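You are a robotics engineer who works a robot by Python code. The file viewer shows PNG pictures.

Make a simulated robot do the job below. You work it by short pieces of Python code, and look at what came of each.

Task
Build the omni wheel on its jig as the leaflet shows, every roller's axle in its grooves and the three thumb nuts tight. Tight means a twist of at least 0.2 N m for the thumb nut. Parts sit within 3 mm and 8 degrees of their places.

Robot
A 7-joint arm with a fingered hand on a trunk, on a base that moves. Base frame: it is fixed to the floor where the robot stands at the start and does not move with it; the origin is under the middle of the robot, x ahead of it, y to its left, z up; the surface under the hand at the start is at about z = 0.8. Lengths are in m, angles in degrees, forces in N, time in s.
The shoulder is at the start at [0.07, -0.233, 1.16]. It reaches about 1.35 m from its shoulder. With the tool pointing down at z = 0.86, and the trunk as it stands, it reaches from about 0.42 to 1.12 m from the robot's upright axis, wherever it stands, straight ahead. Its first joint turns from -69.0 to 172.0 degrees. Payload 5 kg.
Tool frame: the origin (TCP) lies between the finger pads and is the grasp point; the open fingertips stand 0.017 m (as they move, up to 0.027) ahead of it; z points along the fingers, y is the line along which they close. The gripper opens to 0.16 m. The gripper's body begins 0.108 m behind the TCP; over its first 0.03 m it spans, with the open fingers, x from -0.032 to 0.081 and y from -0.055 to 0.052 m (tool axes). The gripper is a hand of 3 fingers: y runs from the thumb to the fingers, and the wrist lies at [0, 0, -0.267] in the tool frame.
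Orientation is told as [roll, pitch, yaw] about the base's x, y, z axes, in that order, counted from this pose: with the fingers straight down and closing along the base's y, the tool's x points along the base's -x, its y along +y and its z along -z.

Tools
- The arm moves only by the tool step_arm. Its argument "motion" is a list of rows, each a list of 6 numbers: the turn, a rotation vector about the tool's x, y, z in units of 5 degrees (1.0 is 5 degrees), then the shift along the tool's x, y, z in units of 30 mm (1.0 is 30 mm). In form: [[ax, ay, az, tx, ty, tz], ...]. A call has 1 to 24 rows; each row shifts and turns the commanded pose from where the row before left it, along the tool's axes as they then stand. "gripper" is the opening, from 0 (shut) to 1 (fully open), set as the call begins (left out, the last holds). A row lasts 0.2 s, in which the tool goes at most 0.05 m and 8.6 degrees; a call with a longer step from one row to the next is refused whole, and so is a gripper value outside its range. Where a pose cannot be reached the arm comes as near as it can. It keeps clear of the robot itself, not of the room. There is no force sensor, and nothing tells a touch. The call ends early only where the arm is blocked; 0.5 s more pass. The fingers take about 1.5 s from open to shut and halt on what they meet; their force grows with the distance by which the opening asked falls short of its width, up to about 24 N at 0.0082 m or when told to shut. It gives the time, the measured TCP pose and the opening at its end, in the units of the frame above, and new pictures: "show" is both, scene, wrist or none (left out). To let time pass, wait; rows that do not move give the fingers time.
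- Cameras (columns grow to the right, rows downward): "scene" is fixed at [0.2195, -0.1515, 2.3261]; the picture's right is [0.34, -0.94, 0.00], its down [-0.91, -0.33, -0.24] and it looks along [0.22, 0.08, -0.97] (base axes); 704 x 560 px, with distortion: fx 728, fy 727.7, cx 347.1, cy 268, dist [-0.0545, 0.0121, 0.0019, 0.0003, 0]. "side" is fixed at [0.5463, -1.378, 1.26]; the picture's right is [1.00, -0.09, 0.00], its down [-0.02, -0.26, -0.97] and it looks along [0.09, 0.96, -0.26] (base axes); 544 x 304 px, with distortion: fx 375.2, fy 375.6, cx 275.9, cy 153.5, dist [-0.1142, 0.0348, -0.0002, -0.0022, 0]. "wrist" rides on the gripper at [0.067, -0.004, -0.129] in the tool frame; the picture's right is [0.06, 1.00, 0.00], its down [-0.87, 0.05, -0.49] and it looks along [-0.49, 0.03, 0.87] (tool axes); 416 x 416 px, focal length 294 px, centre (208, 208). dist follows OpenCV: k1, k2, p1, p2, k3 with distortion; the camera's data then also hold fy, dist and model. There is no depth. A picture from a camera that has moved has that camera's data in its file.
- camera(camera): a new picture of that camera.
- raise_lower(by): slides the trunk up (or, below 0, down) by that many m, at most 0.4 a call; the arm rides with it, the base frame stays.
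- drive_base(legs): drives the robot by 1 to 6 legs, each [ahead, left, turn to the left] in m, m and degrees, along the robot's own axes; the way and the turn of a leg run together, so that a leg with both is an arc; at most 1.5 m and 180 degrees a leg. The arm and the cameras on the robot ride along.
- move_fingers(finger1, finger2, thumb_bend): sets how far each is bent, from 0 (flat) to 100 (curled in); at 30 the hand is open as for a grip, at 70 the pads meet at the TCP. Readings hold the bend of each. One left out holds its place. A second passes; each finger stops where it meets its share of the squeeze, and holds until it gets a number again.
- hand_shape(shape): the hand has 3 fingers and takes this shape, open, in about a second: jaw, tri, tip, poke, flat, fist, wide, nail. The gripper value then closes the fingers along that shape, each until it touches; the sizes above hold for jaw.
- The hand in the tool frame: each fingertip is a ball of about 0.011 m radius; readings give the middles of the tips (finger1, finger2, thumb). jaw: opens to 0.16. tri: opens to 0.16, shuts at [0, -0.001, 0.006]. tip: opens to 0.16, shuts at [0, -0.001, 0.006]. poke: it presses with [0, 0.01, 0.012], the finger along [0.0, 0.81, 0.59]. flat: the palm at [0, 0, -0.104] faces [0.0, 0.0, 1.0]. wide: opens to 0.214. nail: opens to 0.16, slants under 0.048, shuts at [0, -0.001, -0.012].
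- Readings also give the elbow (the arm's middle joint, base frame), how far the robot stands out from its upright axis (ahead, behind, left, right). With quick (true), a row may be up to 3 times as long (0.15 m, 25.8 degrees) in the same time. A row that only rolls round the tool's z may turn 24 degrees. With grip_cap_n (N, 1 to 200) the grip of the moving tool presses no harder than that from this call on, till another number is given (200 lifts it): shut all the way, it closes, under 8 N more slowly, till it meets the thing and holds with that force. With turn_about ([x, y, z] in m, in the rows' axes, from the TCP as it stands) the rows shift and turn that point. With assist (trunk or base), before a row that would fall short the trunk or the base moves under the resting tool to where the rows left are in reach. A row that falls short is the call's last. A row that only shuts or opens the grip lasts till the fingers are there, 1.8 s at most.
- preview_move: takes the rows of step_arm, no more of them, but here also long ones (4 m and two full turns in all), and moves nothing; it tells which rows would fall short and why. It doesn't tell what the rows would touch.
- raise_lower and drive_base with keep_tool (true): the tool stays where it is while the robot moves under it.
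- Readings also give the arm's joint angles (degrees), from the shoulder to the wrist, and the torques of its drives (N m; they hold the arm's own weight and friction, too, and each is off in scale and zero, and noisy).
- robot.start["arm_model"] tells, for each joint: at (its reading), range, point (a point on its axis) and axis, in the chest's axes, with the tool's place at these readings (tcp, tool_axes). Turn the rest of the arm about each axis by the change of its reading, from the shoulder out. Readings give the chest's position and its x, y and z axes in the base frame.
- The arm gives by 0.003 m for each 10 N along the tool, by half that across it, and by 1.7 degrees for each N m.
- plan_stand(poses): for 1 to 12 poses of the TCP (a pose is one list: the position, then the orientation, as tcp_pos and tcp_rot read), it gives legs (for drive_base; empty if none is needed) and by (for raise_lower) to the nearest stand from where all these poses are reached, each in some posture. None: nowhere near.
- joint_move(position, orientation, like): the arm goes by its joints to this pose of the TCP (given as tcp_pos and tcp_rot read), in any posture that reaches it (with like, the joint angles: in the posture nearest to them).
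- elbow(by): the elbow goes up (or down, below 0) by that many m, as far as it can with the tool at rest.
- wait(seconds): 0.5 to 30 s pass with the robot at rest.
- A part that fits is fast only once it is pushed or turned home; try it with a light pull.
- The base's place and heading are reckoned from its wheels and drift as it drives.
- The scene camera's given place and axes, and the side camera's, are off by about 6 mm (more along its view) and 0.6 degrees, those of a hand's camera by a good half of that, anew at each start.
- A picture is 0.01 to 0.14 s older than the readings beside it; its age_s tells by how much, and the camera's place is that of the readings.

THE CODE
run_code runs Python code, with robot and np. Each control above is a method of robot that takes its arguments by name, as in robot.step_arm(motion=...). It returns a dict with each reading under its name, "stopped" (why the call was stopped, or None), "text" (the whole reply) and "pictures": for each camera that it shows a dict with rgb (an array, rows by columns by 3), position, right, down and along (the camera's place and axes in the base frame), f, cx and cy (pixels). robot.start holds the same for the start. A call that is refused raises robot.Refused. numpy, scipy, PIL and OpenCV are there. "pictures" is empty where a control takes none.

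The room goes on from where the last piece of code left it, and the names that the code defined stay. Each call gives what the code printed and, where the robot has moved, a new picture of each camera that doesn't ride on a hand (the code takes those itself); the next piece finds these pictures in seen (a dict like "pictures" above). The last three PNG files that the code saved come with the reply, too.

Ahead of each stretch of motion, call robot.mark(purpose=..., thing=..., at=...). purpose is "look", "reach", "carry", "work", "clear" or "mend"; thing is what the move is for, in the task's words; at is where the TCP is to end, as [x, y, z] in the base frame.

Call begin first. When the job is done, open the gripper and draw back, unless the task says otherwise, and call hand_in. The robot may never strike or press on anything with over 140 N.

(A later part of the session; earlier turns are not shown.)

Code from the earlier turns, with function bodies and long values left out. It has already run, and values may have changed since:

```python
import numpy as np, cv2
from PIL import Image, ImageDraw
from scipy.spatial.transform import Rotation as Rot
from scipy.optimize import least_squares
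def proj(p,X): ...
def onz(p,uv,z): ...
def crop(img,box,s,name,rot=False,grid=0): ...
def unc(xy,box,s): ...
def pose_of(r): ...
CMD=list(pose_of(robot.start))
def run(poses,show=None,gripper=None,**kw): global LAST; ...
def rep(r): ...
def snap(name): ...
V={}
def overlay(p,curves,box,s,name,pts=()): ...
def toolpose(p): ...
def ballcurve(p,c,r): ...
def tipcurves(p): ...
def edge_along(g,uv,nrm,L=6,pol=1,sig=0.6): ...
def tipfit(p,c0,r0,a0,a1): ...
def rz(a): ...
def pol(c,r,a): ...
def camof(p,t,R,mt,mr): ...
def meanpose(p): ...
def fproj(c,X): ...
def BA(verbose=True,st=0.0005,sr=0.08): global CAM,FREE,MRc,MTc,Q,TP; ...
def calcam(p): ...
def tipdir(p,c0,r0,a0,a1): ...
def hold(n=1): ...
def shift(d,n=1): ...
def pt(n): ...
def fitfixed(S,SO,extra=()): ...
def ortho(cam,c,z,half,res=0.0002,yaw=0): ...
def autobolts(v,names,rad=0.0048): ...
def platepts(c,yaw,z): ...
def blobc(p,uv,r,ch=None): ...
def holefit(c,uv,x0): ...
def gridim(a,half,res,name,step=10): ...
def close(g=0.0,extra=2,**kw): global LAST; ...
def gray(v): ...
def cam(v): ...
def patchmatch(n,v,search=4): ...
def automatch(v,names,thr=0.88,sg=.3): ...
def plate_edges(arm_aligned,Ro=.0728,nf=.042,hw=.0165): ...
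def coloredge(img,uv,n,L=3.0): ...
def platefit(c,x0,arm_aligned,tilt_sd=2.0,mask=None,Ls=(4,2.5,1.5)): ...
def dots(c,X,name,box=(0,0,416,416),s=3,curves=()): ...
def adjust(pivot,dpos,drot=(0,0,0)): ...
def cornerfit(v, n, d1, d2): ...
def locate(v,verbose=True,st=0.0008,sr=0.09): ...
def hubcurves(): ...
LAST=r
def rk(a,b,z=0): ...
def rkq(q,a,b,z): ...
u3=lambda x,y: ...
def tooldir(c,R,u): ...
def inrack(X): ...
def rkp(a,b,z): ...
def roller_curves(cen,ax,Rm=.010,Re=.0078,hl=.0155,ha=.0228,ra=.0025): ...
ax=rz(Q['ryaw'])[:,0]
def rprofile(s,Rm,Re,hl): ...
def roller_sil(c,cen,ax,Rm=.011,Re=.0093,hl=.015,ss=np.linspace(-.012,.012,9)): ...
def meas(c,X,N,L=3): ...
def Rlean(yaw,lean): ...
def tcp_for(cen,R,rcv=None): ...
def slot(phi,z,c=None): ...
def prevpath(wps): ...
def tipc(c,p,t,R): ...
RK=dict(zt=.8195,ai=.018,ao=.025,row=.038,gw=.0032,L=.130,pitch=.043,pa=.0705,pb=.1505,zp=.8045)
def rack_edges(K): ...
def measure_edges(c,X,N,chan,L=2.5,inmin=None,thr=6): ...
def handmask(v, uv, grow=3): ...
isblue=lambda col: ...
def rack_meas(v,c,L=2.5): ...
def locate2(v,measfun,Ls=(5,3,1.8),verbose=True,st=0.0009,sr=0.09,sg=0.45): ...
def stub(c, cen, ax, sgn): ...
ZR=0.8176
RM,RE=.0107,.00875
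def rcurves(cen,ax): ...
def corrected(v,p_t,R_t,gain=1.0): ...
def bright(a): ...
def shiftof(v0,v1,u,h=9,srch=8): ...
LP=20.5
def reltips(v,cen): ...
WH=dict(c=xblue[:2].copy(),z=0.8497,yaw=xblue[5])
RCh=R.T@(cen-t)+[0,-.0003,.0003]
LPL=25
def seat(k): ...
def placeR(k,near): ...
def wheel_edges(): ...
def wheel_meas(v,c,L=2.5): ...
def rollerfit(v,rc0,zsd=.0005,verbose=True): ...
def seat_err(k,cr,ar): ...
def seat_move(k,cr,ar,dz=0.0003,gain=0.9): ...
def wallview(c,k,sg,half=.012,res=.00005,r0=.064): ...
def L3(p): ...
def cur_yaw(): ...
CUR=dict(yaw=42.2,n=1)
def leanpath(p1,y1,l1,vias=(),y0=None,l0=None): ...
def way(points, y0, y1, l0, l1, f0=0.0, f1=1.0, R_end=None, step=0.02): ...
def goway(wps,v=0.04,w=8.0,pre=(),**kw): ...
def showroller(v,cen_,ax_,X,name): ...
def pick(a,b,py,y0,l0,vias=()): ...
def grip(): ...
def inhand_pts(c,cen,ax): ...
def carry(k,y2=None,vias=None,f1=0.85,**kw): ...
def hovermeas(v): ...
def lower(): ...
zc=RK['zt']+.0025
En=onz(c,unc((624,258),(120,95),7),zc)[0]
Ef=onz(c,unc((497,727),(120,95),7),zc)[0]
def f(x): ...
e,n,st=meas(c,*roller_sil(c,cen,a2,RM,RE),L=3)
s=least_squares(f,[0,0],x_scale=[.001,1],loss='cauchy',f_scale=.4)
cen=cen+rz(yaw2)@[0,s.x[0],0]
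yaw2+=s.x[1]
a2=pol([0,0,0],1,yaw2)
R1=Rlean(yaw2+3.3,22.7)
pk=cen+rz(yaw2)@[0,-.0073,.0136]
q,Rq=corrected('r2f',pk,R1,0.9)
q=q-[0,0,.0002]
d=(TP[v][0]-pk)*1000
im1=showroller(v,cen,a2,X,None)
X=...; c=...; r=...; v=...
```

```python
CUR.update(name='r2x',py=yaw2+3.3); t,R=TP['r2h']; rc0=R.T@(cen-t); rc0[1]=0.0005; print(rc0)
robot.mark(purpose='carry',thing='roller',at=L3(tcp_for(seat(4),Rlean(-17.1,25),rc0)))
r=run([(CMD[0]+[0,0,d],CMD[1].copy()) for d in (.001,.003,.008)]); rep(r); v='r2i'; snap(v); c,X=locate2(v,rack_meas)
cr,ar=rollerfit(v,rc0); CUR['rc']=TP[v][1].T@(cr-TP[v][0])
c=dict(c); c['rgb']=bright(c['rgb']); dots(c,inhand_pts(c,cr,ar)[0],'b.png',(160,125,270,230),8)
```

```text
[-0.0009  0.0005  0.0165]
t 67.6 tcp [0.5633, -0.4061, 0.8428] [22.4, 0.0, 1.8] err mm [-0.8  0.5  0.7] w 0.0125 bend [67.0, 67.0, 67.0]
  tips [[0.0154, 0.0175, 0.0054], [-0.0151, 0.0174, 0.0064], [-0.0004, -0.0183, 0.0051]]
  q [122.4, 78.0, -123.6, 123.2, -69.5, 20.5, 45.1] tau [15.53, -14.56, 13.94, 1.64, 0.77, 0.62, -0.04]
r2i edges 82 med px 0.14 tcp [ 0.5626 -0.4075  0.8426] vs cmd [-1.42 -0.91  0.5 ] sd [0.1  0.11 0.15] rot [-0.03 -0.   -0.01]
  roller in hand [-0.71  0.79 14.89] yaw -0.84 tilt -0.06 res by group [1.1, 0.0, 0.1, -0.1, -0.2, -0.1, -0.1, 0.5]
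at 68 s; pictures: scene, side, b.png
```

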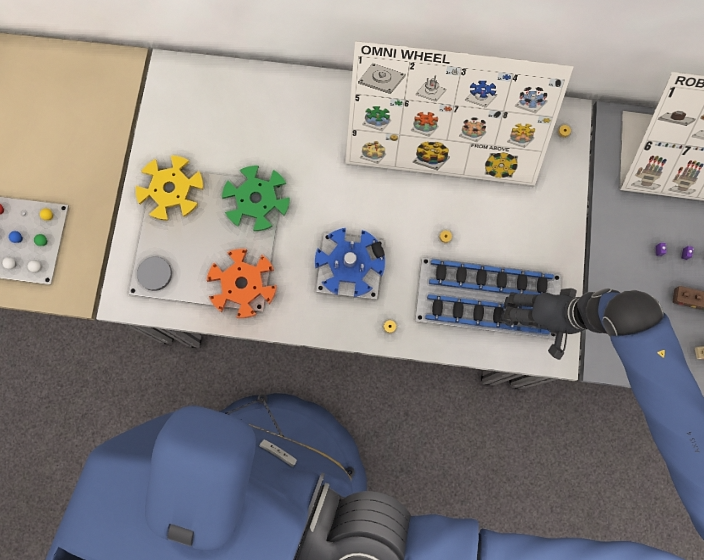

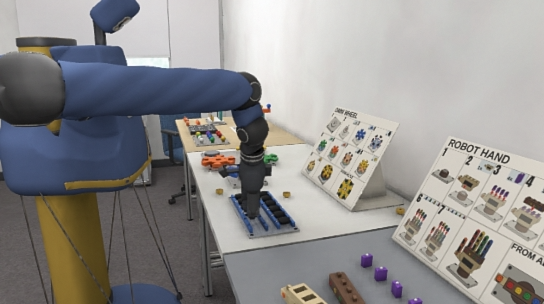

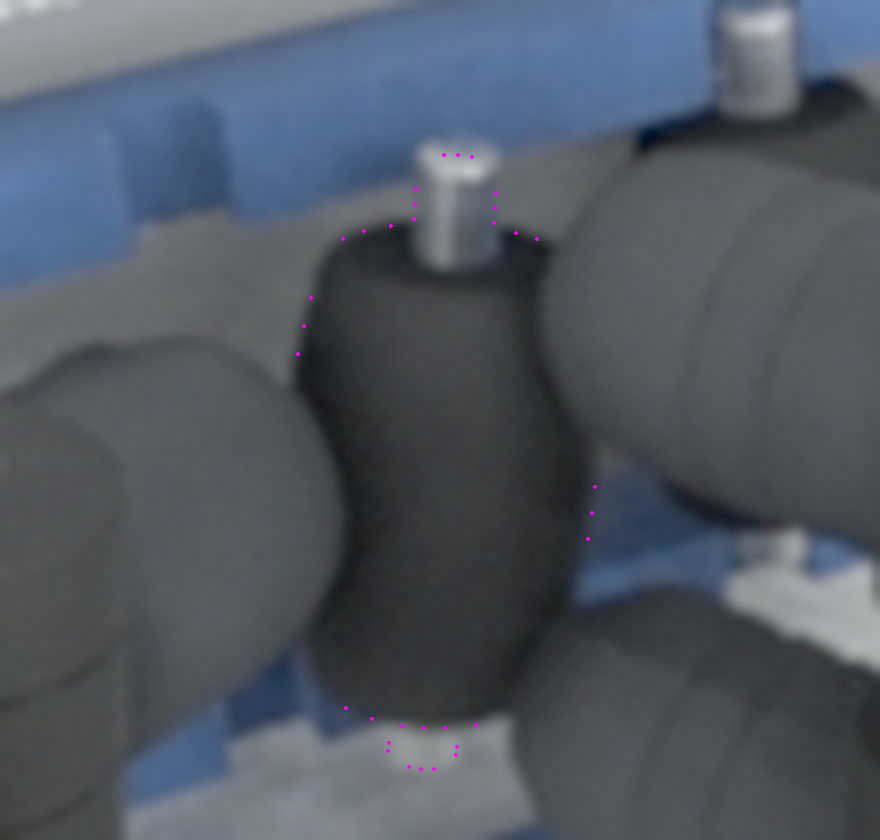

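```python
def rollerfit(v,rc0,zsd=.00025,verbose=True):
    c=CAM[v]; t,R=TP[v]; img=bright(V[v]['rgb']).astype(float); x=np.zeros(7)
    gs=img[:,:,0] if WH['col']=='blue' else img[:,:,2]; gb=img.max(2)
    def mk(x): return t+R@(rc0+x[:3]*1e-3),R@Rot.from_euler('zy',x[3:5],degrees=True).as_matrix()[:,0]
    def pts(x):
        cen_,a_=mk(x); X,N,tag=inhand_pts(c,cen_,a_); X=X+np.outer((tag==2)*(x[5]+.6)-(tag==3)*x[5]*1.+(tag==4)*x[6]-(tag==5)*x[6],a_)*1e-3; return X,N,tag
    for L in (3.5,2.5,2):
        X,N,tag=pts(x); uv=proj(c,X); n=proj(c,X+N*1e-4)-uv; n/=np.linalg.norm(n,axis=1)[:,None]
        e=uv.copy(); st=np.zeros(len(uv)); m=tag<4
        e[m],st[m]=edge_along(gs,uv[m],n[m],L=L,pol=-1,sig=.4); e[~m],st[~m]=edge_along(gb,uv[~m],n[~m],L=L,pol=1,sig=.4)
        ok=(st>5)&(np.abs(((e-uv)*n).sum(1))<L-.6)
        def f(x): return np.r_[((proj(c,pts(x)[0])-e)*n).sum(1)[ok]/.45,x[0]/2,x[1]/2,x[2]/(zsd*1e3),x[3]/3,x[4]/.4,x[5]/.3,x[6]/.3]
        s=least_squares(f,x,loss='cauchy'); x=s.x
    res=s.fun[:-7]*.45
    if verbose: print('  roller in hand',(rc0*1000+x[:3]).round(2),'yaw,tilt,ds,db',x[3:].round(2),'res',[np.median(res[tag[ok]==k]).round(1).item() if (tag[ok]==k).any() else None for k in range(8)])
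    return mk(x)
rollerfit('r1l',RCh); rollerfit('r1k',RCh); rollerfit('r1j',RCh); rollerfit('r2c',np.array([.0005,.00129,.01666]))
cr,ar=rollerfit('r2i',np.array([-.0009,.0007,.0158])); CUR['rc']=TP['r2i'][1].T@(cr-TP['r2i'][0])
def carry(k,y2=None,vias=None,f1=0.85,l0=None,lpl=None,**kw):
    n=CUR['name']; py=CUR['py']; lpl=lpl or LPL
    if y2 is None: y2,_=placeR(k,py)
    R2=Rlean(y2,lpl); out=pol([0,0,0],1,WH['yaw']+60*k); hov=tcp_for(seat(k)+[0,0,.0135],R2,CUR['rc'])
    if vias is None: vias=[hov+out*.035+[0,0,.018]]
    w=way([CMD[0]+[0,0,.03]]+list(vias)+[hov+[0,0,.012],hov],py,y2,l0 or LP,lpl,0.04,f1)
    r=goway(w,v=0.036,**kw); rep(r); CUR.update(k=k,y2=y2,out=out,lpl=lpl)
    if r['stopped']: return None
    return hovermeas(n+'d')
carry(4,l0=22.7,lpl=27)
```

```text
roller in hand [-0.68  1.32 17.33] yaw,tilt,ds,db [-0.99 -0.03 -0.11  0.08] res [1.4, -0.4, 0.9, -0.8, -0.3, 0.1, 0.2, 0.3]
  roller in hand [-0.45  1.51 17.27] yaw,tilt,ds,db [-0.56 -0.02  0.51  0.07] res [0.8, -0.5, 0.0, -0.3, -0.0, 0.0, -0.3, 0.1]
  roller in hand [-0.91  1.54 17.3 ] yaw,tilt,ds,db [-0.5   0.02 -0.35 -0.06] res [0.4, -0.3, 0.1, None, 0.1, 0.0, -0.3, 0.1]
  roller in hand [-0.35  0.96 16.64] yaw,tilt,ds,db [-0.61 -0.    0.23 -0.68] res [-1.2, -0.1, -0.1, 0.6, 0.6, -0.1, -0.1, 0.2]
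  roller in hand [-1.17  0.75 15.8 ] yaw,tilt,ds,db [-1.05 -0.05  0.11  0.22] res [1.2, -0.1, 0.6, -0.2, -0.2, 0.0, 0.0, 0.3]
t 70.2 tcp [0.5321, -0.1114, 0.8742] [26.9, -0.3, -17.0] err mm [ 1.2 -2.  -0. ] w 0.0124 bend [67.0, 67.0, 67.0]
  tips [[0.0149, 0.0161, 0.0066], [-0.0151, 0.0174, 0.0064], [-0.0004, -0.0183, 0.0051]]
  q [115.1, 54.0, -114.7, 142.2, -50.2, -1.1, 103.8] tau [21.61, -6.57, 11.56, 0.69, 1.34, -0.25, 0.09]
r2xd edges 84 med px 0.26 tcp [ 0.5307 -0.1104  0.8747] vs cmd [-0.16 -1.05  0.47] sd [0.13 0.16 0.24] rot [-0.18 -0.23  0.07]
  roller in hand [-1.31  0.7  15.79] yaw,tilt,ds,db [-0.1  -0.05  0.05  0.11] res [0.0, -0.7, 0.7, -0.9, -0.1, 0.0, 0.0, 0.1]
  radial,along,up,yaw,tilt [ 1.13  0.36 13.95  0.13  0.36]
at 70 s; pictures: scene, side, b.png
```

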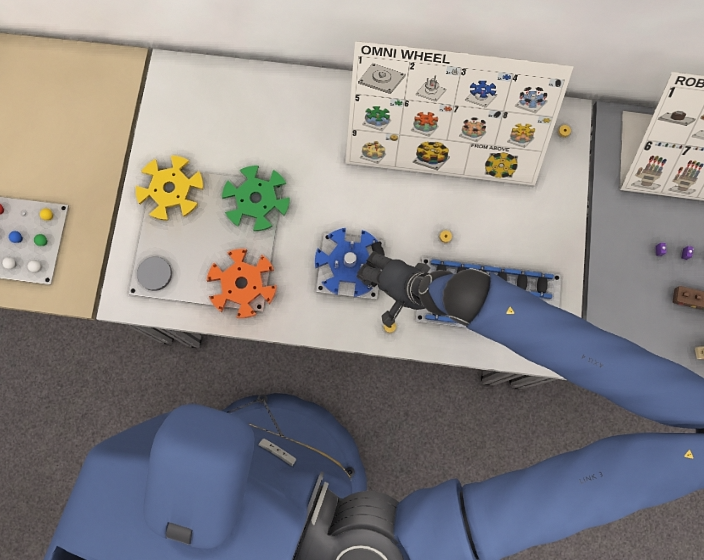

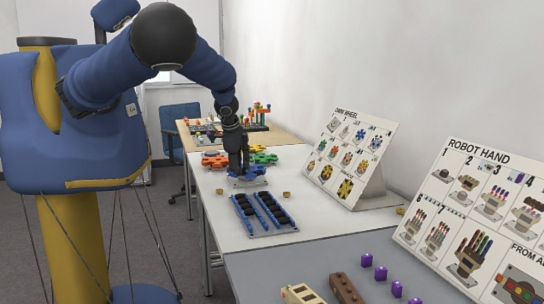

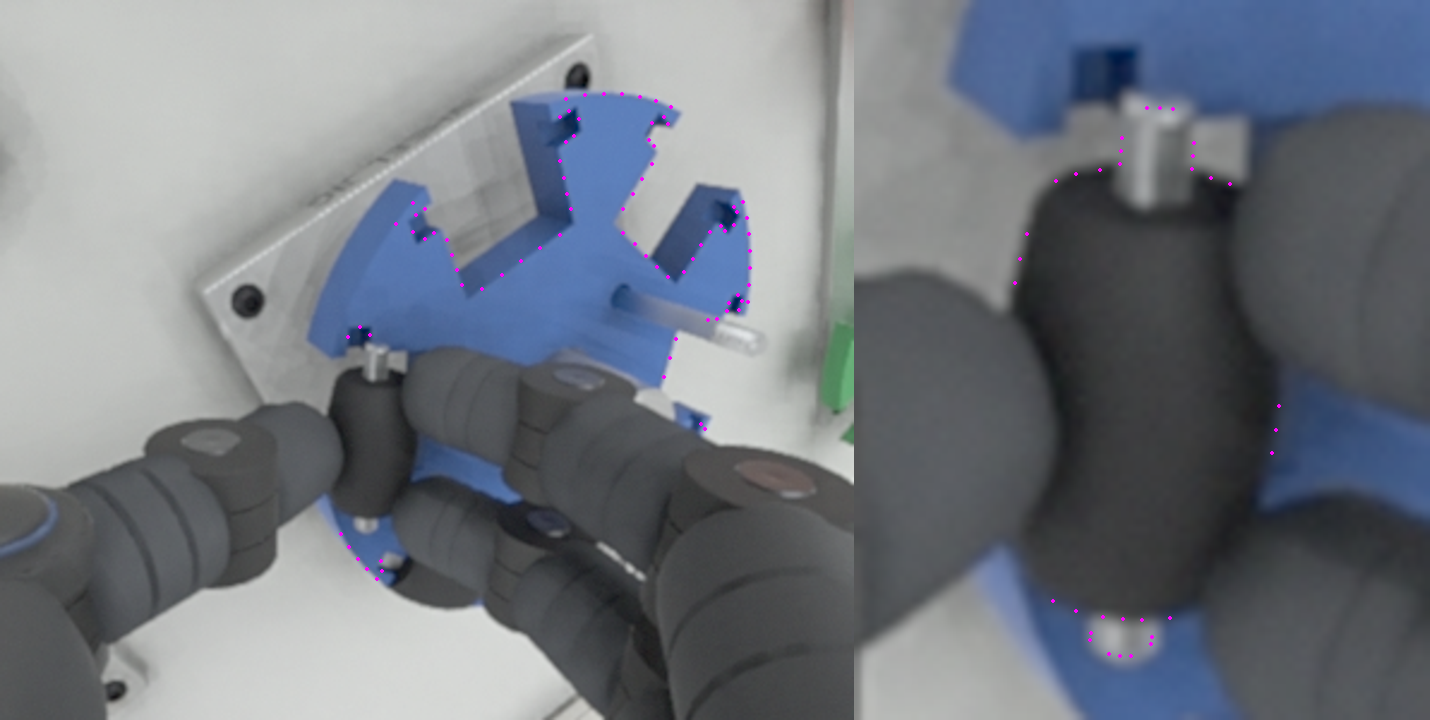

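```python
lower()
```

```text
t 71.3 tcp [0.5304, -0.1095, 0.8608] [27.0, -0.3, -17.2] err mm [-0.5 -1.2  0.6] w 0.0124 bend [67.0, 67.0, 67.0]
  tips [[0.0149, 0.0161, 0.0066], [-0.0151, 0.0174, 0.0064], [-0.0004, -0.0183, 0.0051]]
  q [113.5, 53.9, -115.1, 142.1, -49.7, -2.7, 102.8] tau [22.09, -6.08, 11.46, 2.01, 1.21, -0.27, -0.07]
r2xe edges 80 med px 0.2 tcp [ 0.5303 -0.1094  0.8618] vs cmd [-0.62 -1.07  1.64] sd [0.16 0.14 0.19] rot [-0.07 -0.3   0.4 ]
  by hand pose: radial,along,up [ 0.23 -0.44  1.09]
at 71 s; pictures: scene, side, c.png
```

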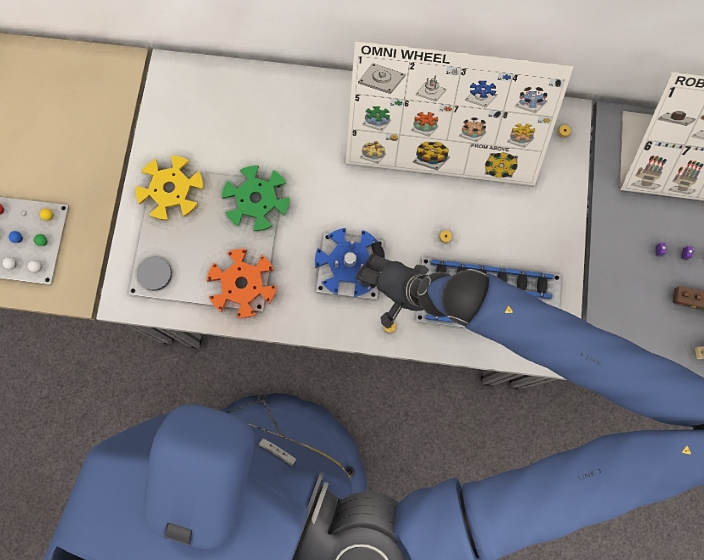

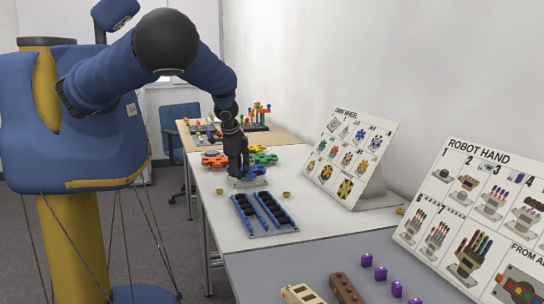

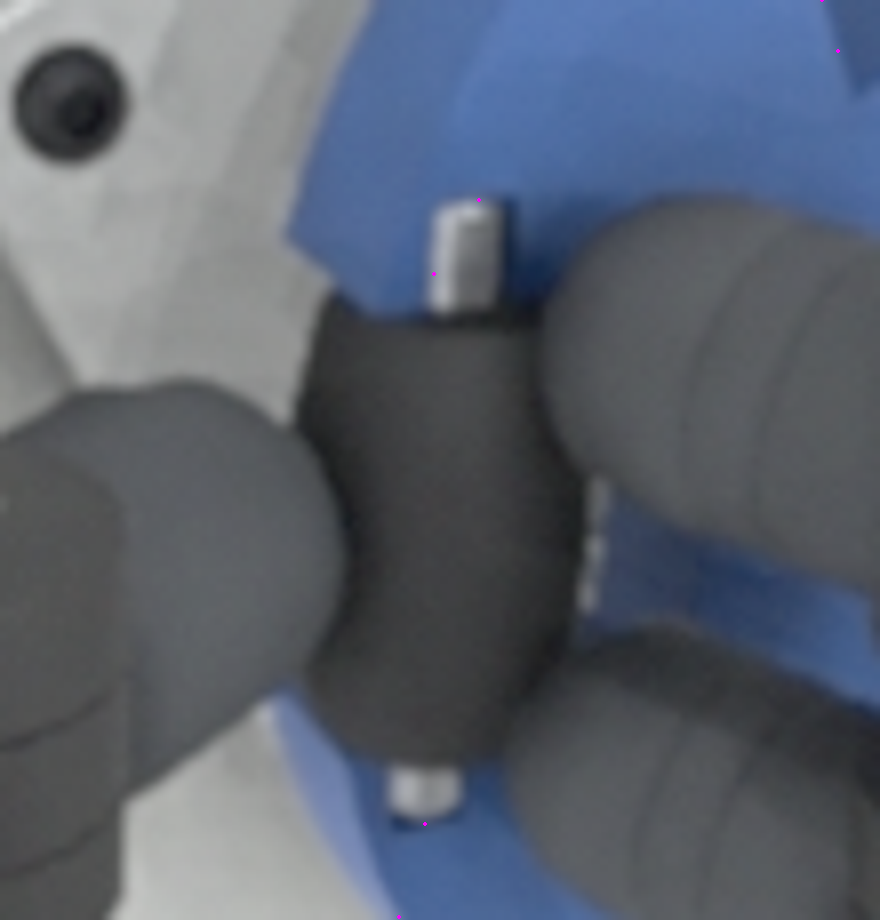

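```python
def release(check=True):
    out=CUR['out']; p0=CMD[0].copy(); Rr=CMD[1].copy(); k=CUR['k']
    robot.mark(purpose='clear',thing='roller',at=L3(p0+out*.012+[0,0,.025]))
    r=run(hold(3)+[(p0+[0,0,.004],Rr),(p0+out*.004+[0,0,.014],Rr),(p0+out*.012+[0,0,.025],Rr)],gripper=0.13); rep(r); v=CUR['name']+'f'; snap(v)
    c,X=locate2(v,wheel_meas); c=dict(c); c['rgb']=bright(c['rgb']); dots(c,X,'c.png',(150,95,300,245),6,curves=rcurves(seat(k),pol([0,0,0],1,WH['yaw']+60*k+90)))
release()
AM=robot.start['arm_model']; q0=np.array(AM['at']); lim=np.array(AM['range']); AP=np.array(AM['point']); AX=np.array(AM['axis']); AX/=np.linalg.norm(AX,axis=1)[:,None]
def fk(q,dz=0):
    R=np.eye(3); t=np.zeros(3); el=None
    for i in range(7):
        Ri=Rot.from_rotvec(AX[i]*np.radians(q[i]-q0[i])).as_matrix()
        if i==3: el=R@AP[3]+t
        t=t+R@(AP[i]-Ri@AP[i]); R=R@Ri
    C=np.array(LAST['chest axes']).T; c0=np.array([.0056,-.0039,1.1595+dz]); u,_,vt=np.linalg.svd(np.array(AM['tool_axes']).T)
    return C@(R@np.array(AM['tcp'])+t)+c0,C@R@(u@vt),C@el+c0
print(fk(LAST['joint angles'])[0],LAST['tcp_pos'],LAST['elbow'])
def ik(p,R,qs,dz=0,wm=1.0):
    mid=lim.mean(1); hw=(lim[:,1]-lim[:,0])/2
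    def f(q):
        a,B_,el=fk(q,dz); return np.r_[(a-p)*1000,Rot.from_matrix(B_@R.T).as_rotvec(degrees=True)*5,wm*0.3*((q-mid)/hw)**4]
    s=least_squares(f,np.clip(qs,lim[:,0]+2.1,lim[:,1]-2.1),bounds=(lim[:,0]+2,lim[:,1]-2)); return s.x,np.linalg.norm(s.fun[:6]),fk(s.x,dz)[2]
qn=np.array(LAST['joint angles'])
for dz in (0,.1,.15,.2,.25,.3):
    for nm,y,k,z in [('k3',-77.1,3,0.847),('k3hi',-77.1,3,0.89),('o-47',-47.1,3.5,0.87)]:
        R2=Rlean(y,25); p=tcp_for(pol([*WH['c'],z],.064,WH['yaw']+60*k),R2); q,e,el=ik(p,R2,qn+[0,0,0,0,0,0,40],dz); print(dz,nm,q.round(0),e.round(1),el.round(2))
```

```text
t 73.6 tcp [0.5273, -0.1203, 0.8843] [27.0, -0.3, -17.2] err mm [-0.1 -0.5 -0.9] w 0.0198 bend [65.0, 65.0, 65.0]
  tips [[0.0145, 0.0201, 0.0073], [-0.0153, 0.0201, 0.0057], [-0.0005, -0.0217, 0.0043]]
  q [116.5, 55.6, -114.8, 142.7, -50.8, 0.4, 103.4] tau [20.97, -6.84, 11.54, 0.47, 1.2, -0.05, 0.06]
r2xf edges 102 med px 0.25 tcp [ 0.5269 -0.1209  0.8858] vs cmd [-0.43 -1.1   0.64] sd [0.19 0.16 0.26] rot [-0.03 -0.38  0.44]
[ 0.5259 -0.1157  0.8873] [0.5273, -0.1203, 0.8843] [0.3879, -0.6744, 1.2999]
0 k3 [ 93.  40. -87. 142. -82. -11. 170.] 92.3 [ 0.53 -0.56  1.18]
0 k3hi [ 99.  40. -86. 142. -82.  -4. 170.] 96.0 [ 0.52 -0.57  1.23]
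0 o-47 [ 90.  45. -79. 142. -82.  -4. 143.] 52.4 [ 0.49 -0.6   1.17]
0.1 k3 [ 79.  39. -91. 142. -82. -31. 170.] 71.3 [ 0.52 -0.56  1.17]
0.1 k3hi [ 85.  39. -89. 142. -82. -22. 170.] 82.4 [ 0.53 -0.56  1.22]
0.1 o-47 [ 75.  46. -79. 142. -82. -21. 138.] 37.4 [ 0.48 -0.61  1.16]
0.15 k3 [ 72.  39. -92. 142. -82. -42. 170.] 55.6 [ 0.51 -0.56  1.17]
0.15 k3hi [ 78.  39. -91. 142. -82. -33. 170.] 69.3 [ 0.52 -0.56  1.21]
0.15 o-47 [ 66.  46. -78. 142. -82. -31. 135.] 21.9 [ 0.45 -0.61  1.15]
0.2 k3 [ 66.  39. -94. 141. -82. -51. 170.] 41.4 [ 0.49 -0.55  1.17]
0.2 k3hi [ 71.  39. -93. 142. -82. -43. 170.] 53.4 [ 0.5  -0.56  1.21]
0.2 o-47 [ 57.  47. -75. 142. -82. -40. 132.] 0.7 [ 0.42 -0.62  1.14]
0.25 k3 [ 62.  37. -96. 137. -82. -57. 170.] 27.6 [ 0.49 -0.54  1.18]
0.25 k3hi [ 66.  38. -94. 140. -82. -52. 170.] 39.6 [ 0.49 -0.55  1.22]
0.25 o-47 [  71.   48. -102.  138.  -59.  -44.  123.] 0.0 [ 0.45 -0.62  1.27]
0.3 k3 [ 58.  35. -98. 133. -82. -61. 170.] 12.7 [ 0.48 -0.52  1.2 ]
0.3 k3hi [ 61.  36. -96. 136. -82. -57. 170.] 25.6 [ 0.49 -0.54  1.23]
0.3 o-47 [ 59.  49. -94. 134. -56. -47. 112.] 0.0 [ 0.41 -0.63  1.25]
at 74 s; pictures: scene, side, c.png
```

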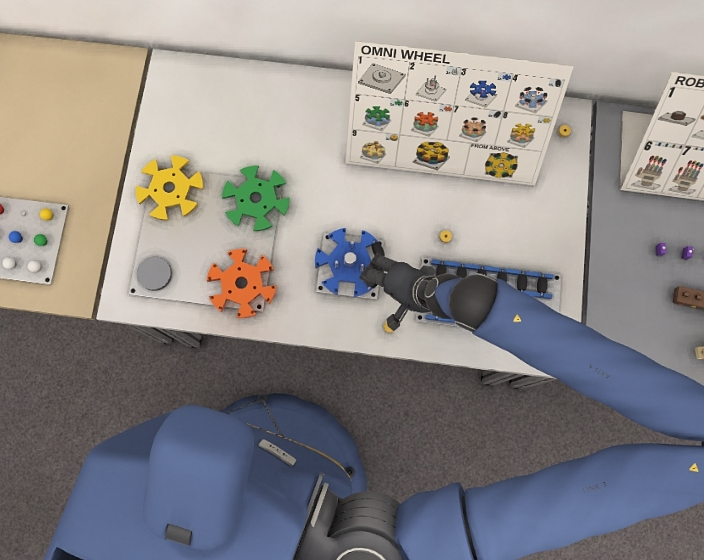

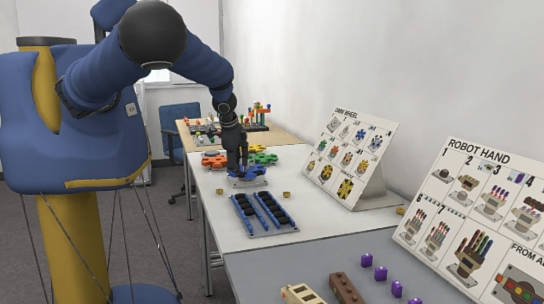

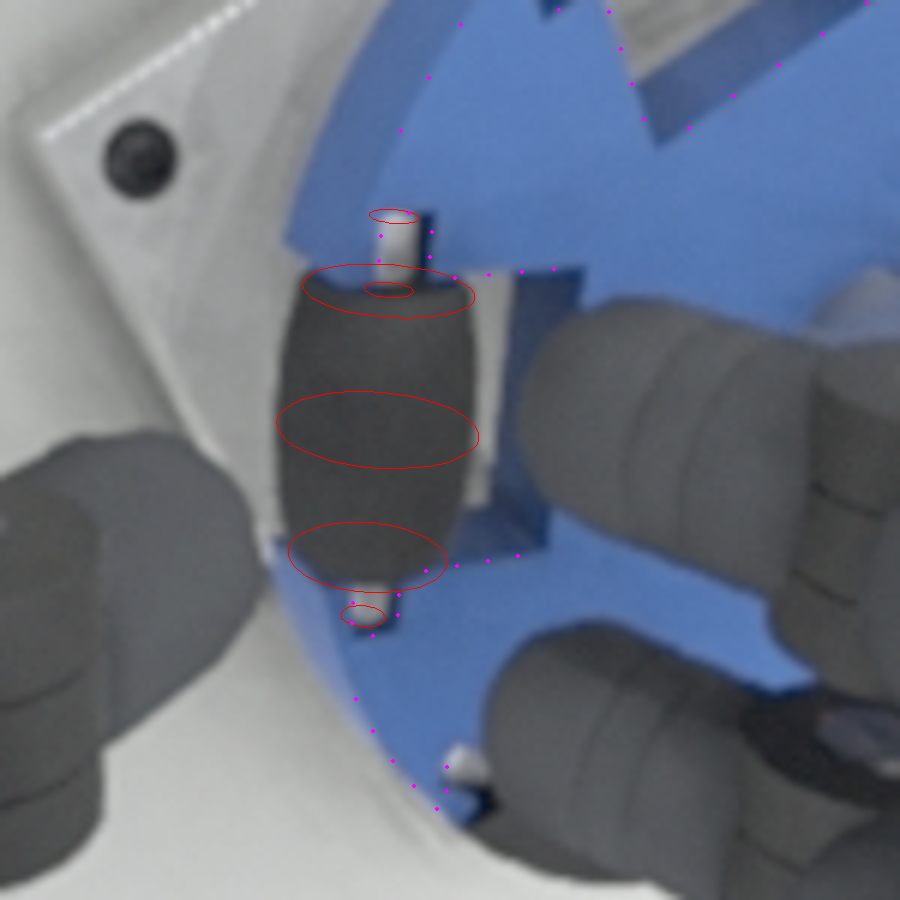

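```python
def iktrack(yaw,lean,k,z,dz,y_from=-17.1):
    q=np.array(LAST['joint angles'],float); q[6]-=(yaw-y_from); R2=Rlean(yaw,lean); p=tcp_for(pol([*WH['c'],z],.064,WH['yaw']+60*k),R2); return ik(p,R2,q,dz)
for dz in (0,.1,.15,.2,.25):
    for nm,y,l,k,z in [('k3 thumb',102.9,-15,3,.847),('k3 thumb hi',102.9,-15,3,.885),('o3.5 thumb',132.9,-15,3.5,.885),('o2.5 thumb',72.9,-15,2.5,.885),('o2.5 fing',252.9,24,2.5,.885),('k3 fing',282.9,22,3,.86),('k2',222.9,25,2,.86)]:
        q,e,el=iktrack(y,l,k,z,dz); print(dz,nm,q.round(0),e.round(1))
```

```text
0 k3 thumb [105.  27. -98. 142. -82.  -3.  12.] 27.7
0 k3 thumb hi [109.  28. -95. 142. -82.   3.  12.] 28.8
0 o3.5 thumb [101.  40. -87. 142. -82.   3. -30.] 21.2
0 o2.5 thumb [114.  17. -99. 142. -82.   4.  51.] 1.6
0 o2.5 fing [ 119.    9. -104.  142.  -82.    1. -122.] 21.1
0 k3 fing [ 108.   25.  -99.  142.  -82.   -5. -166.] 53.9
0 k2 [ 131.   -5. -119.  134.  -66.   10.  -95.] 0.0
0.1 k3 thumb [  95.   26. -104.  142.  -82.  -20.   13.] 11.7
0.1 k3 thumb hi [  99.   26. -102.  142.  -82.  -13.   13.] 20.1
0.1 o3.5 thumb [ 89.  40. -91. 142. -82. -12. -32.] 12.4
0.1 o2.5 thumb [ 119.    8. -121.  141.  -63.   -9.   53.] 0.0
0.1 o2.5 fing [ 110.    4. -114.  142.  -82.  -14. -117.] 9.3
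0.1 k3 fing [  98.   23. -107.  142.  -82.  -23. -164.] 38.3
0.1 k2 [ 119.   -8. -124.  131.  -68.   -1.  -92.] 0.0
0.15 k3 thumb [ 104.   19. -124.  141.  -64.  -27.   13.] 0.0
0.15 k3 thumb hi [  94.   26. -105.  142.  -82.  -22.   13.] 8.4
0.15 o3.5 thumb [ 83.  40. -92. 142. -82. -21. -33.] 0.9
0.15 o2.5 thumb [ 113.    7. -124.  139.  -64.  -15.   53.] 0.0
0.15 o2.5 fing [ 116.   -4. -127.  141.  -67.  -21. -114.] 0.0
0.15 k3 fing [  93.   23. -111.  142.  -82.  -33. -163.] 22.3
0.15 k2 [ 113.  -10. -127.  129.  -69.   -6.  -92.] 0.0
0.2 k3 thumb [  97.   20. -124.  138.  -65.  -33.   10.] 0.0
0.2 k3 thumb hi [ 103.   20. -124.  141.  -65.  -29.   12.] 0.0
0.2 o3.5 thumb [  95.   37. -116.  140.  -63.  -26.  -37.] 0.0
0.2 o2.5 thumb [ 107.    6. -126.  136.  -65.  -20.   52.] 0.0
0.2 o2.5 fing [ 109.   -5. -130.  139.  -69.  -27. -114.] 0.0
0.2 k3 fing [  88.   22. -115.  142.  -82.  -42. -162.] 0.4
0.2 k2 [ 107.  -10. -129.  126.  -71.  -10.  -92.] 0.0
0.25 k3 thumb [  91.   22. -124.  135.  -66.  -38.    6.] 0.0
0.25 k3 thumb hi [  96.   20. -125.  137.  -65.  -34.    9.] 0.0
0.25 o3.5 thumb [  88.   38. -114.  136.  -63.  -31.  -41.] 0.0
0.25 o2.5 thumb [ 101.    6. -128.  133.  -67.  -25.   50.] 0.0
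0.25 o2.5 fing [ 103.   -6. -133.  135.  -70.  -31. -115.] 0.0
0.25 k3 fing [  93.   17. -129.  138.  -66.  -47. -166.] 0.0
0.25 k2 [ 101.  -11. -132.  123.  -72.  -14.  -93.] 0.0
at 74 s; pictures: none, as the robot has not moved
```

```python
def iko(p,yaw,lean,dz):
    q=np.array([95,25,-125,125,-65,-10,88.]); q[6]-=(yaw-12)+ (np.degrees(np.arctan2(p[1]+.233,p[0]-.07))-22)*-1*1.0; return ik(np.array(p),Rlean(yaw,lean),q,dz)
for dz in (.28,):
    L_=[('pickR',rkp(-.038,-.02,.833),12.55,23),('pickR2',rkp(.038,-.1075,.833),12.55,23),('pickL',rkp(-.038,.1075,.833),192.55,23),('pickL2',rkp(.038,.1075,.833),192.55,23),('pickL3',rkp(.038,-.02,.833),192.55,23),
        ('green',(.621,.198,.83),3.6,0),('orange',(.437,.157,.83),-.4,0),('yellow',(.582,.385,.83),34,0),('yellow',(.582,.385,.83),-26,0),('jig',(.553,-.04,.92),12,0),('nutC',(1.02,-.39,.82),12,0),('nutA',(.684,-.213,.82),12,0),('nutB',(.457,-.165,.82),12,0)]
    for k,y,z in [(0,102.9,.847),(1,162.9,.847),(2,222.9,.847),(3,282.9,.847),(3,282.9,.885),(.5,132.9,.87),(1.5,192.9,.87),(2.5,252.9,.89),(3.5,-47.1,.89),(4.5,12.9,.87),(5.5,72.9,.87)]:
        L_.append(('k%s'%k,tcp_for(pol([*WH['c'],z],.064,WH['yaw']+60*k),Rlean(y,24)),y,24))
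    for nm,p,y,l in L_:
        q,e,el=iko(p,y,l,dz); print(dz,nm,q.round(0),e.round(1),el.round(2))
```

```text
0.28 pickR [ 65.  69. -94. 110. -57.   4.  23.] 0.0 [ 0.28 -0.75  1.34]
0.28 pickR2 [ 72.  65. -99.  94. -59.  13.  15.] 0.0 [ 0.33 -0.73  1.35]
0.28 pickL [  93.   21. -137.  122.  -72.  -22.  -92.] 0.0 [ 0.6  -0.41  1.44]
0.28 pickL2 [  94.   21. -135.  113.  -71.  -18. -100.] 0.0 [ 0.61 -0.41  1.45]
0.28 pickL3 [  92.   36. -132.  111.  -72.  -23. -116.] 0.0 [ 0.54 -0.54  1.43]
0.28 green [  85.   -1. -116.   91.  -64.   -5.   89.] 0.0 [ 0.63 -0.18  1.38]
0.28 orange [  85.   -2. -119.  114.  -65.  -16.  114.] 0.0 [ 0.63 -0.18  1.37]
0.28 yellow [  80.  -19. -111.   72.  -70.   -4.   59.] 0.0 [ 0.58 -0.01  1.34]
0.28 yellow [  79.  -19. -111.   72.  -71.   -4.  118.] 0.0 [ 0.58 -0.02  1.33]
0.28 jig [  95.   22. -120.  122.  -64.  -10.   84.] 0.0 [ 0.6  -0.42  1.47]
0.28 nutC [  80.   15. -124.   24.  -64.   28.    6.] 0.0 [ 0.61 -0.35  1.32]
0.28 nutA [  83.   39. -114.  103.  -64.  -11.   51.] 0.0 [ 0.52 -0.56  1.37]
0.28 nutB [  80.   38. -119.  128.  -66.  -28.   74.] 0.0 [ 0.52 -0.56  1.34]
0.28 k0 [  92.   12. -125.   92.  -66.   23.  -26.] 0.0 [ 0.63 -0.32  1.44]
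0.28 k1 [  96.   -5. -130.   99.  -70.   11.  -63.] 0.0 [ 0.63 -0.16  1.47]
0.28 k2 [  96.   -9. -133.  120.  -72.  -18.  -95.] 0.0 [ 0.62 -0.11  1.48]
0.28 k3 [  87.   18. -130.  135.  -65.  -54. -170.] 0.0 [ 0.61 -0.38  1.39]
0.28 k3 [  92.   16. -131.  138.  -66.  -50. -164.] 0.0 [ 0.62 -0.36  1.44]
0.28 k0.5 [  97.    2. -129.   94.  -68.   22.  -45.] 0.0 [ 0.63 -0.22  1.48]
0.28 k1.5 [  99.   -9. -131.  110.  -71.    0.  -78.] 0.0 [ 0.62 -0.12  1.5 ]
0.28 k2.5 [ 100.   -5. -134.  133.  -71.  -33. -116.] 0.0 [ 0.62 -0.15  1.51]
0.28 k3.5 [  71.   47. -102.  137.  -59.  -44.  123.] 0.0 [ 0.45 -0.62  1.3 ]
0.28 k4.5 [ 74.  49. -99. 118. -56.  -4.  50.] 0.0 [ 0.45 -0.64  1.32]
0.28 k5.5 [  90.   26. -118.   98.  -63.   20.   -1.] 0.0 [ 0.59 -0.45  1.42]
at 74 s; pictures: none, as the robot has not moved
```

```python
robot.mark(purpose='reach',thing='roller',at=L3(tcp_for(rkp(-.038,-.0215,ZR),Rlean(12.55,23.5))))
r=robot.raise_lower(by=0.28,keep_tool=True); LAST=r; rep(r); print(r['stopped'],r['chest position'],r['trunk travel left (down, up)'])
LP=23.5; RC=np.array([0,0.0004,0.0172])
def grip():
    n=CUR['name']; cen=CUR['cen']; r=close(grip_cap_n=12,extra=2); rep(r); v=n+'c'; snap(v); c,X=locate2(v,rack_meas); reltips(v,cen)
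    t,R=TP[v]; CUR['rc']=R.T@(cen-t); wexp=10.4-1.4*(CUR['rc'][2]*1000-17.2); CUR['wex']=r['grip_width']*1000-wexp
    print('  roller in hand',(CUR['rc']*1000).round(2),'width over expected',round(CUR['wex'],1))
    showroller(v,cen,R[:,0],X,'a.png'); CUR['w']=r['grip_width']; return CUR['wex']
def lift():
    robot.mark(purpose='carry',thing='roller',at=L3(CUR['dest']))
    r=run([(CMD[0]+[0,0,d],CMD[1].copy()) for d in (.0008,.002,.004,.009)]); rep(r); v=CUR['name']+'g'; snap(v); c,X=locate2(v,rack_meas)
    dw=(CUR['w']-r['grip_width'])*1000; rc0=CUR['rc'].copy(); rc0[2]+=max(dw-.3,0)/1.4*1e-3*.5
    cr,ar=rollerfit(v,rc0); CUR['rc']=TP[v][1].T@(cr-TP[v][0]); print('  width change',round(dw,1))
    c=dict(c); c['rgb']=bright(c['rgb']); dots(c,inhand_pts(c,cr,ar)[0],'a.png',(160,125,270,230),6); return dw<1.2 and r['grip_width']>.0085
CUR['n']=2; CUR['dest']=tcp_for(seat(0),Rlean(102.9,25))
def pick(a,b,py,y0,l0,vias=(),gripper=None,f1=0.9):
    CUR['n']+=1; n='r%d'%CUR['n']; R1=Rlean(py,LP); cen=rkp(a,b,ZR); pk=tcp_for(cen,R1)
    robot.mark(purpose='reach',thing='roller',at=L3(pk))
    r=goway(way(list(vias)+[pk+[0,0,.045],pk+[0,0,.018]],y0,py,l0,LP,0.03,f1),gripper=gripper); rep(r)
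    if r['stopped']: return None
    v=n+'a'; snap(v); c,X=locate2(v,rack_meas); xa=R1[:,0]; y,e=stub(c,cen,xa,1); print('  stub',round(y*1000,2),round(e*1000,2))
    if abs(e-.0226)<.003: cen=cen+xa*(e-.0226)
    pk=tcp_for(cen,R1); q,Rq=corrected(v,pk,R1,0.9); q=q-[0,0,.0002]
    r=run([(q+[0,0,d],Rq) for d in (.011,.005,.0015,0)]); v=n+'b'; snap(v); c,X=locate2(v,rack_meas); d=(TP[v][0]-pk)*1000; print('  off target',d.round(2),'tau',r['joint torques']); reltips(v,cen)
    CUR.update(cen=cen,pk=pk,py=py,name=n,d=d,X=X); return d
def okpick(d): return d is not None and abs(d[0])<1.5 and abs(d[1])<1.5 and -0.7<d[2]<0.9
d=pick(-.038,-.0215,12.55,-17.1,27,gripper=0.1125)
if okpick(d): grip()
elif d is not None: showroller(CUR['name']+'b',CUR['cen'],ax,CUR['X'],'a.png')
```

```text
t 78.4 tcp [0.527, -0.1206, 0.8843] [27.0, -0.3, -17.2] err mm [-0.4 -0.8 -0.9] w 0.0198 bend [65.0, 65.0, 65.0]
  tips [[0.0145, 0.0201, 0.0073], [-0.0153, 0.0201, 0.0057], [-0.0005, -0.0217, 0.0043]]
  q [87.8, 51.4, -125.3, 130.3, -31.9, -21.8, 78.4] tau [24.08, 0.49, 11.06, 8.93, 1.14, 0.31, 0.09]
None [0.0063, -0.0067, 1.4385] [-0.83, 0.11]
t 80.6 tcp [0.5591, -0.3795, 0.8542] [23.6, -0.2, 12.6] err mm [ 0.5 -2.   3. ] w 0.018 bend [65.0, 66.0, 66.0]
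  tips [[0.0144, 0.0194, 0.0065], [-0.015, 0.0191, 0.0057], [-0.0004, -0.021, 0.005]]
  q [89.4, 68.4, -123.1, 111.9, -47.4, 8.5, 27.2] tau [20.16, 0.18, 11.93, 5.79, 0.58, 0.73, -0.03]
r3a edges 92 med px 0.19 tcp [ 0.558  -0.3801  0.853 ] vs cmd [-0.56 -2.59  1.74] sd [0.09 0.12 0.17] rot [ 0.26 -0.11 -0.02]
  stub -1.54 22.5
r3b edges 75 med px 0.16 tcp [ 0.5591 -0.3767  0.8335] vs cmd [-0.09 -1.52  2.07] sd [0.08 0.18 0.18] rot [ 0.02 -0.35 -0.07]
  off target [0.41 0.82 0.31] tau [21.49, 0.97, 12.47, 5.09, 0.53, 0.66, 0.19]
  tips rel [[-13.8, 13.9, 17.6], [15.6, 13.3, 18.3], [1.0, -23.8, 3.0]]
t 83.1 tcp [0.5597, -0.376, 0.8322] [23.2, -0.1, 12.5] err mm [ 0.5 -0.8  0.8] w 0.01 bend [67.0, 67.0, 68.0]
  tips [[0.0156, 0.016, 0.0052], [-0.0146, 0.0159, 0.0061], [0.0, -0.017, 0.0045]]
  q [87.4, 67.1, -123.1, 110.7, -45.9, 7.4, 26.9] tau [21.26, 1.51, 11.67, 5.63, 0.41, 0.69, -0.02]
r3c edges 81 med px 0.15 tcp [ 0.5595 -0.3768  0.8331] vs cmd [ 0.27 -1.57  1.6 ] sd [0.08 0.11 0.14] rot [ 0.01 -0.36 -0.06]
  tips rel [[-14.7, 10.1, 16.9], [15.5, 10.4, 16.2], [1.0, -20.5, 4.6]]
  roller in hand [ 0.98  0.02 16.82] width over expected -0.9
at 83 s; pictures: scene, side, a.png
```

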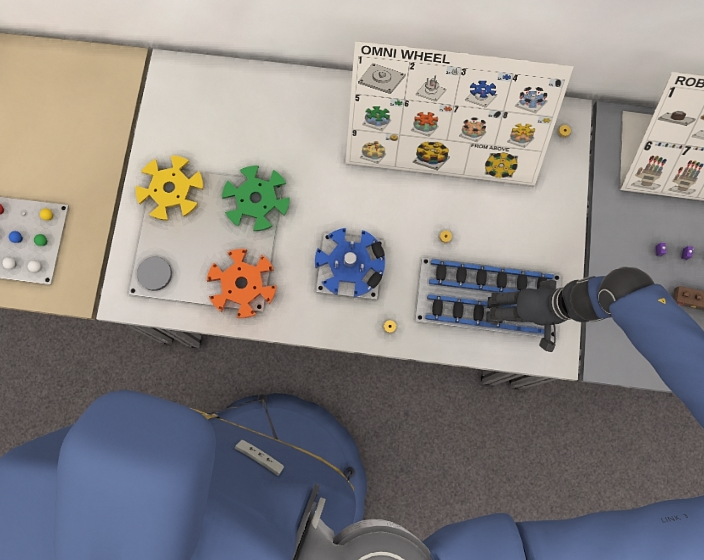

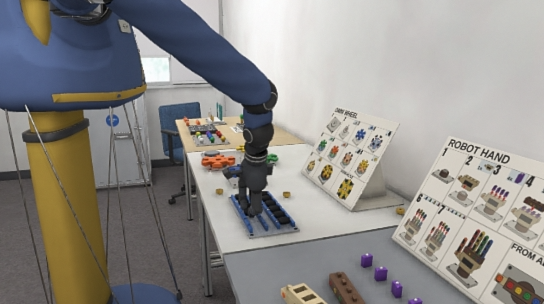

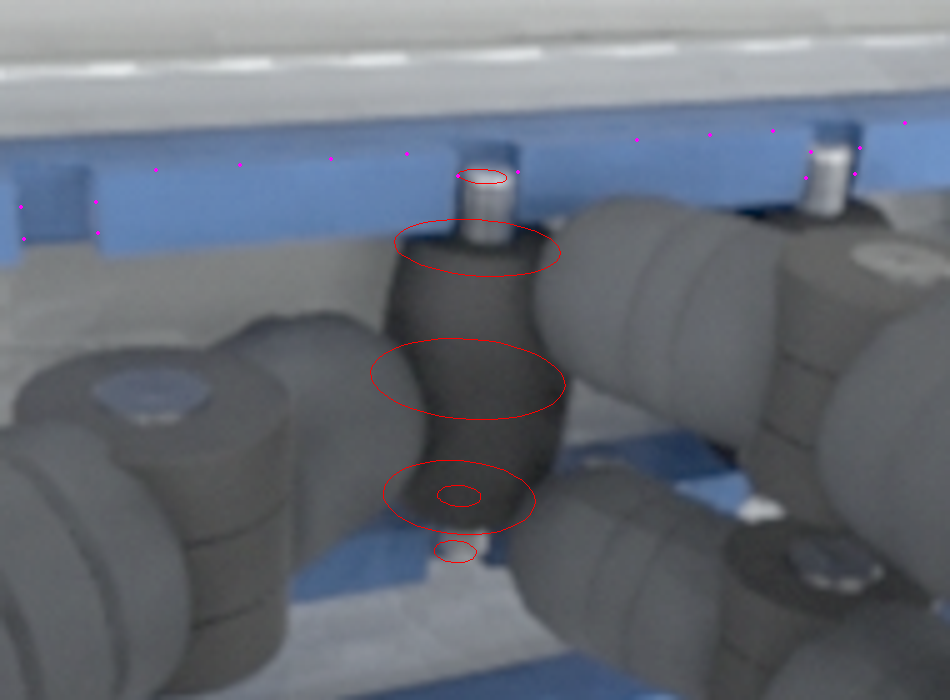

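```python
if lift(): carry(0)
```

```text
t 84.4 tcp [0.5593, -0.3755, 0.8416] [23.1, -0.1, 12.5] err mm [ 0.1 -0.3  1.2] w 0.0077 bend [70.0, 70.0, 69.0]
  tips [[0.0151, 0.0122, 0.005], [-0.0151, 0.0127, 0.006], [0.0, -0.0117, 0.0029]]
  q [88.0, 67.6, -122.7, 111.4, -46.8, 7.4, 27.2] tau [20.28, 0.04, 11.79, 5.95, 0.54, 1.0, -0.1]
r3g edges 79 med px 0.17 tcp [ 0.5588 -0.3768  0.8421] vs cmd [-0.44 -1.6   1.62] sd [0.09 0.11 0.15] rot [-0.06 -0.37 -0.07]
  roller in hand [ 1.46 -0.18 17.49] yaw,tilt,ds,db [-1.19  0.    0.58  1.4 ] res [-0.2, -0.2, -0.2, None, -0.0, -0.2, -0.7, 1.3]
  width change 2.3
at 84 s; pictures: scene, side, a.png
```

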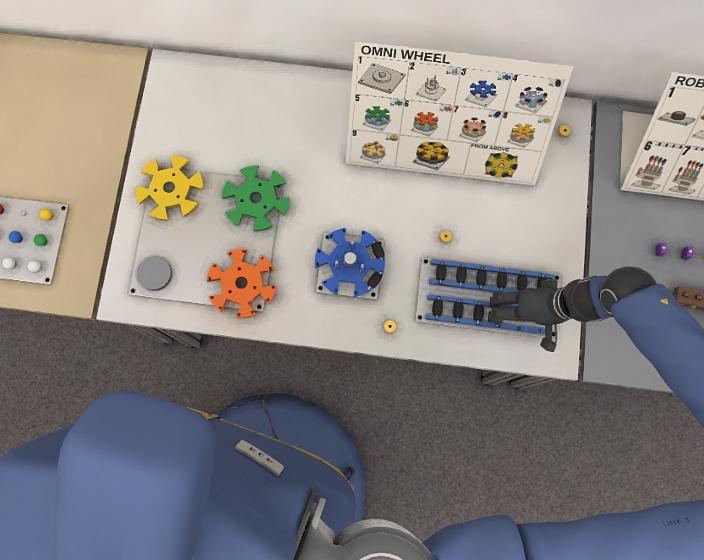

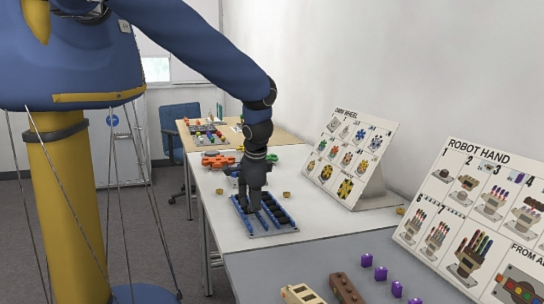

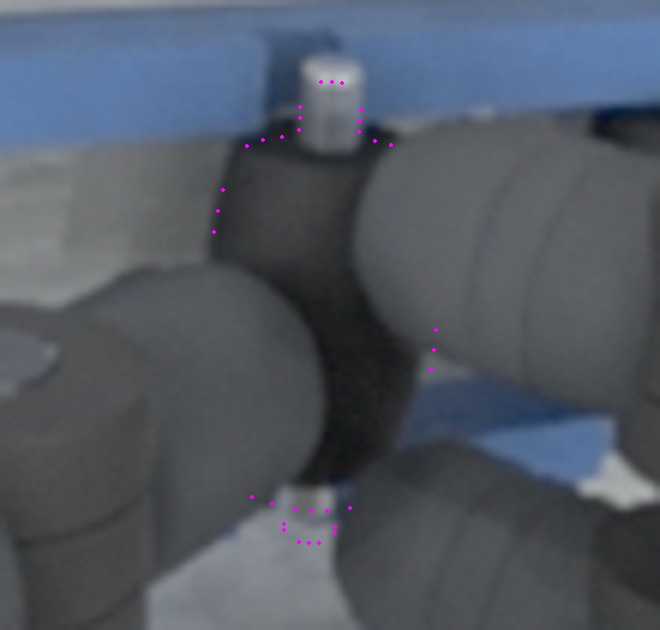

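```python
v='r3h'; snap(v); c,X=locate2(v,rack_meas); cen=CUR['cen']; reltips(v,cen)
ims=[]
for k in ('r3c','r3g','r3h'):
    c=dict(CAM[k]); c['rgb']=bright(c['rgb']); ims.append(np.array(overlay(c,[rcurves(cen,ax)[i] for i in (0,2,4,5)],(175,125,255,225),6,None)))
Image.fromarray(np.hstack(ims)).save('a.png')
crop(bright(seen['side']['rgb']),(230,185,290,235),20,'b.png')
```

```text
r3h edges 80 med px 0.17 tcp [ 0.5587 -0.3766  0.842 ] vs cmd [-0.47 -1.44  1.52] sd [0.08 0.12 0.15] rot [-0.06 -0.41 -0.1 ]
  tips rel [[-14.8, 6.8, 24.5], [15.4, 7.7, 23.9], [0.3, -16.0, 17.1]]
at 84 s; pictures: a.png, b.png
```

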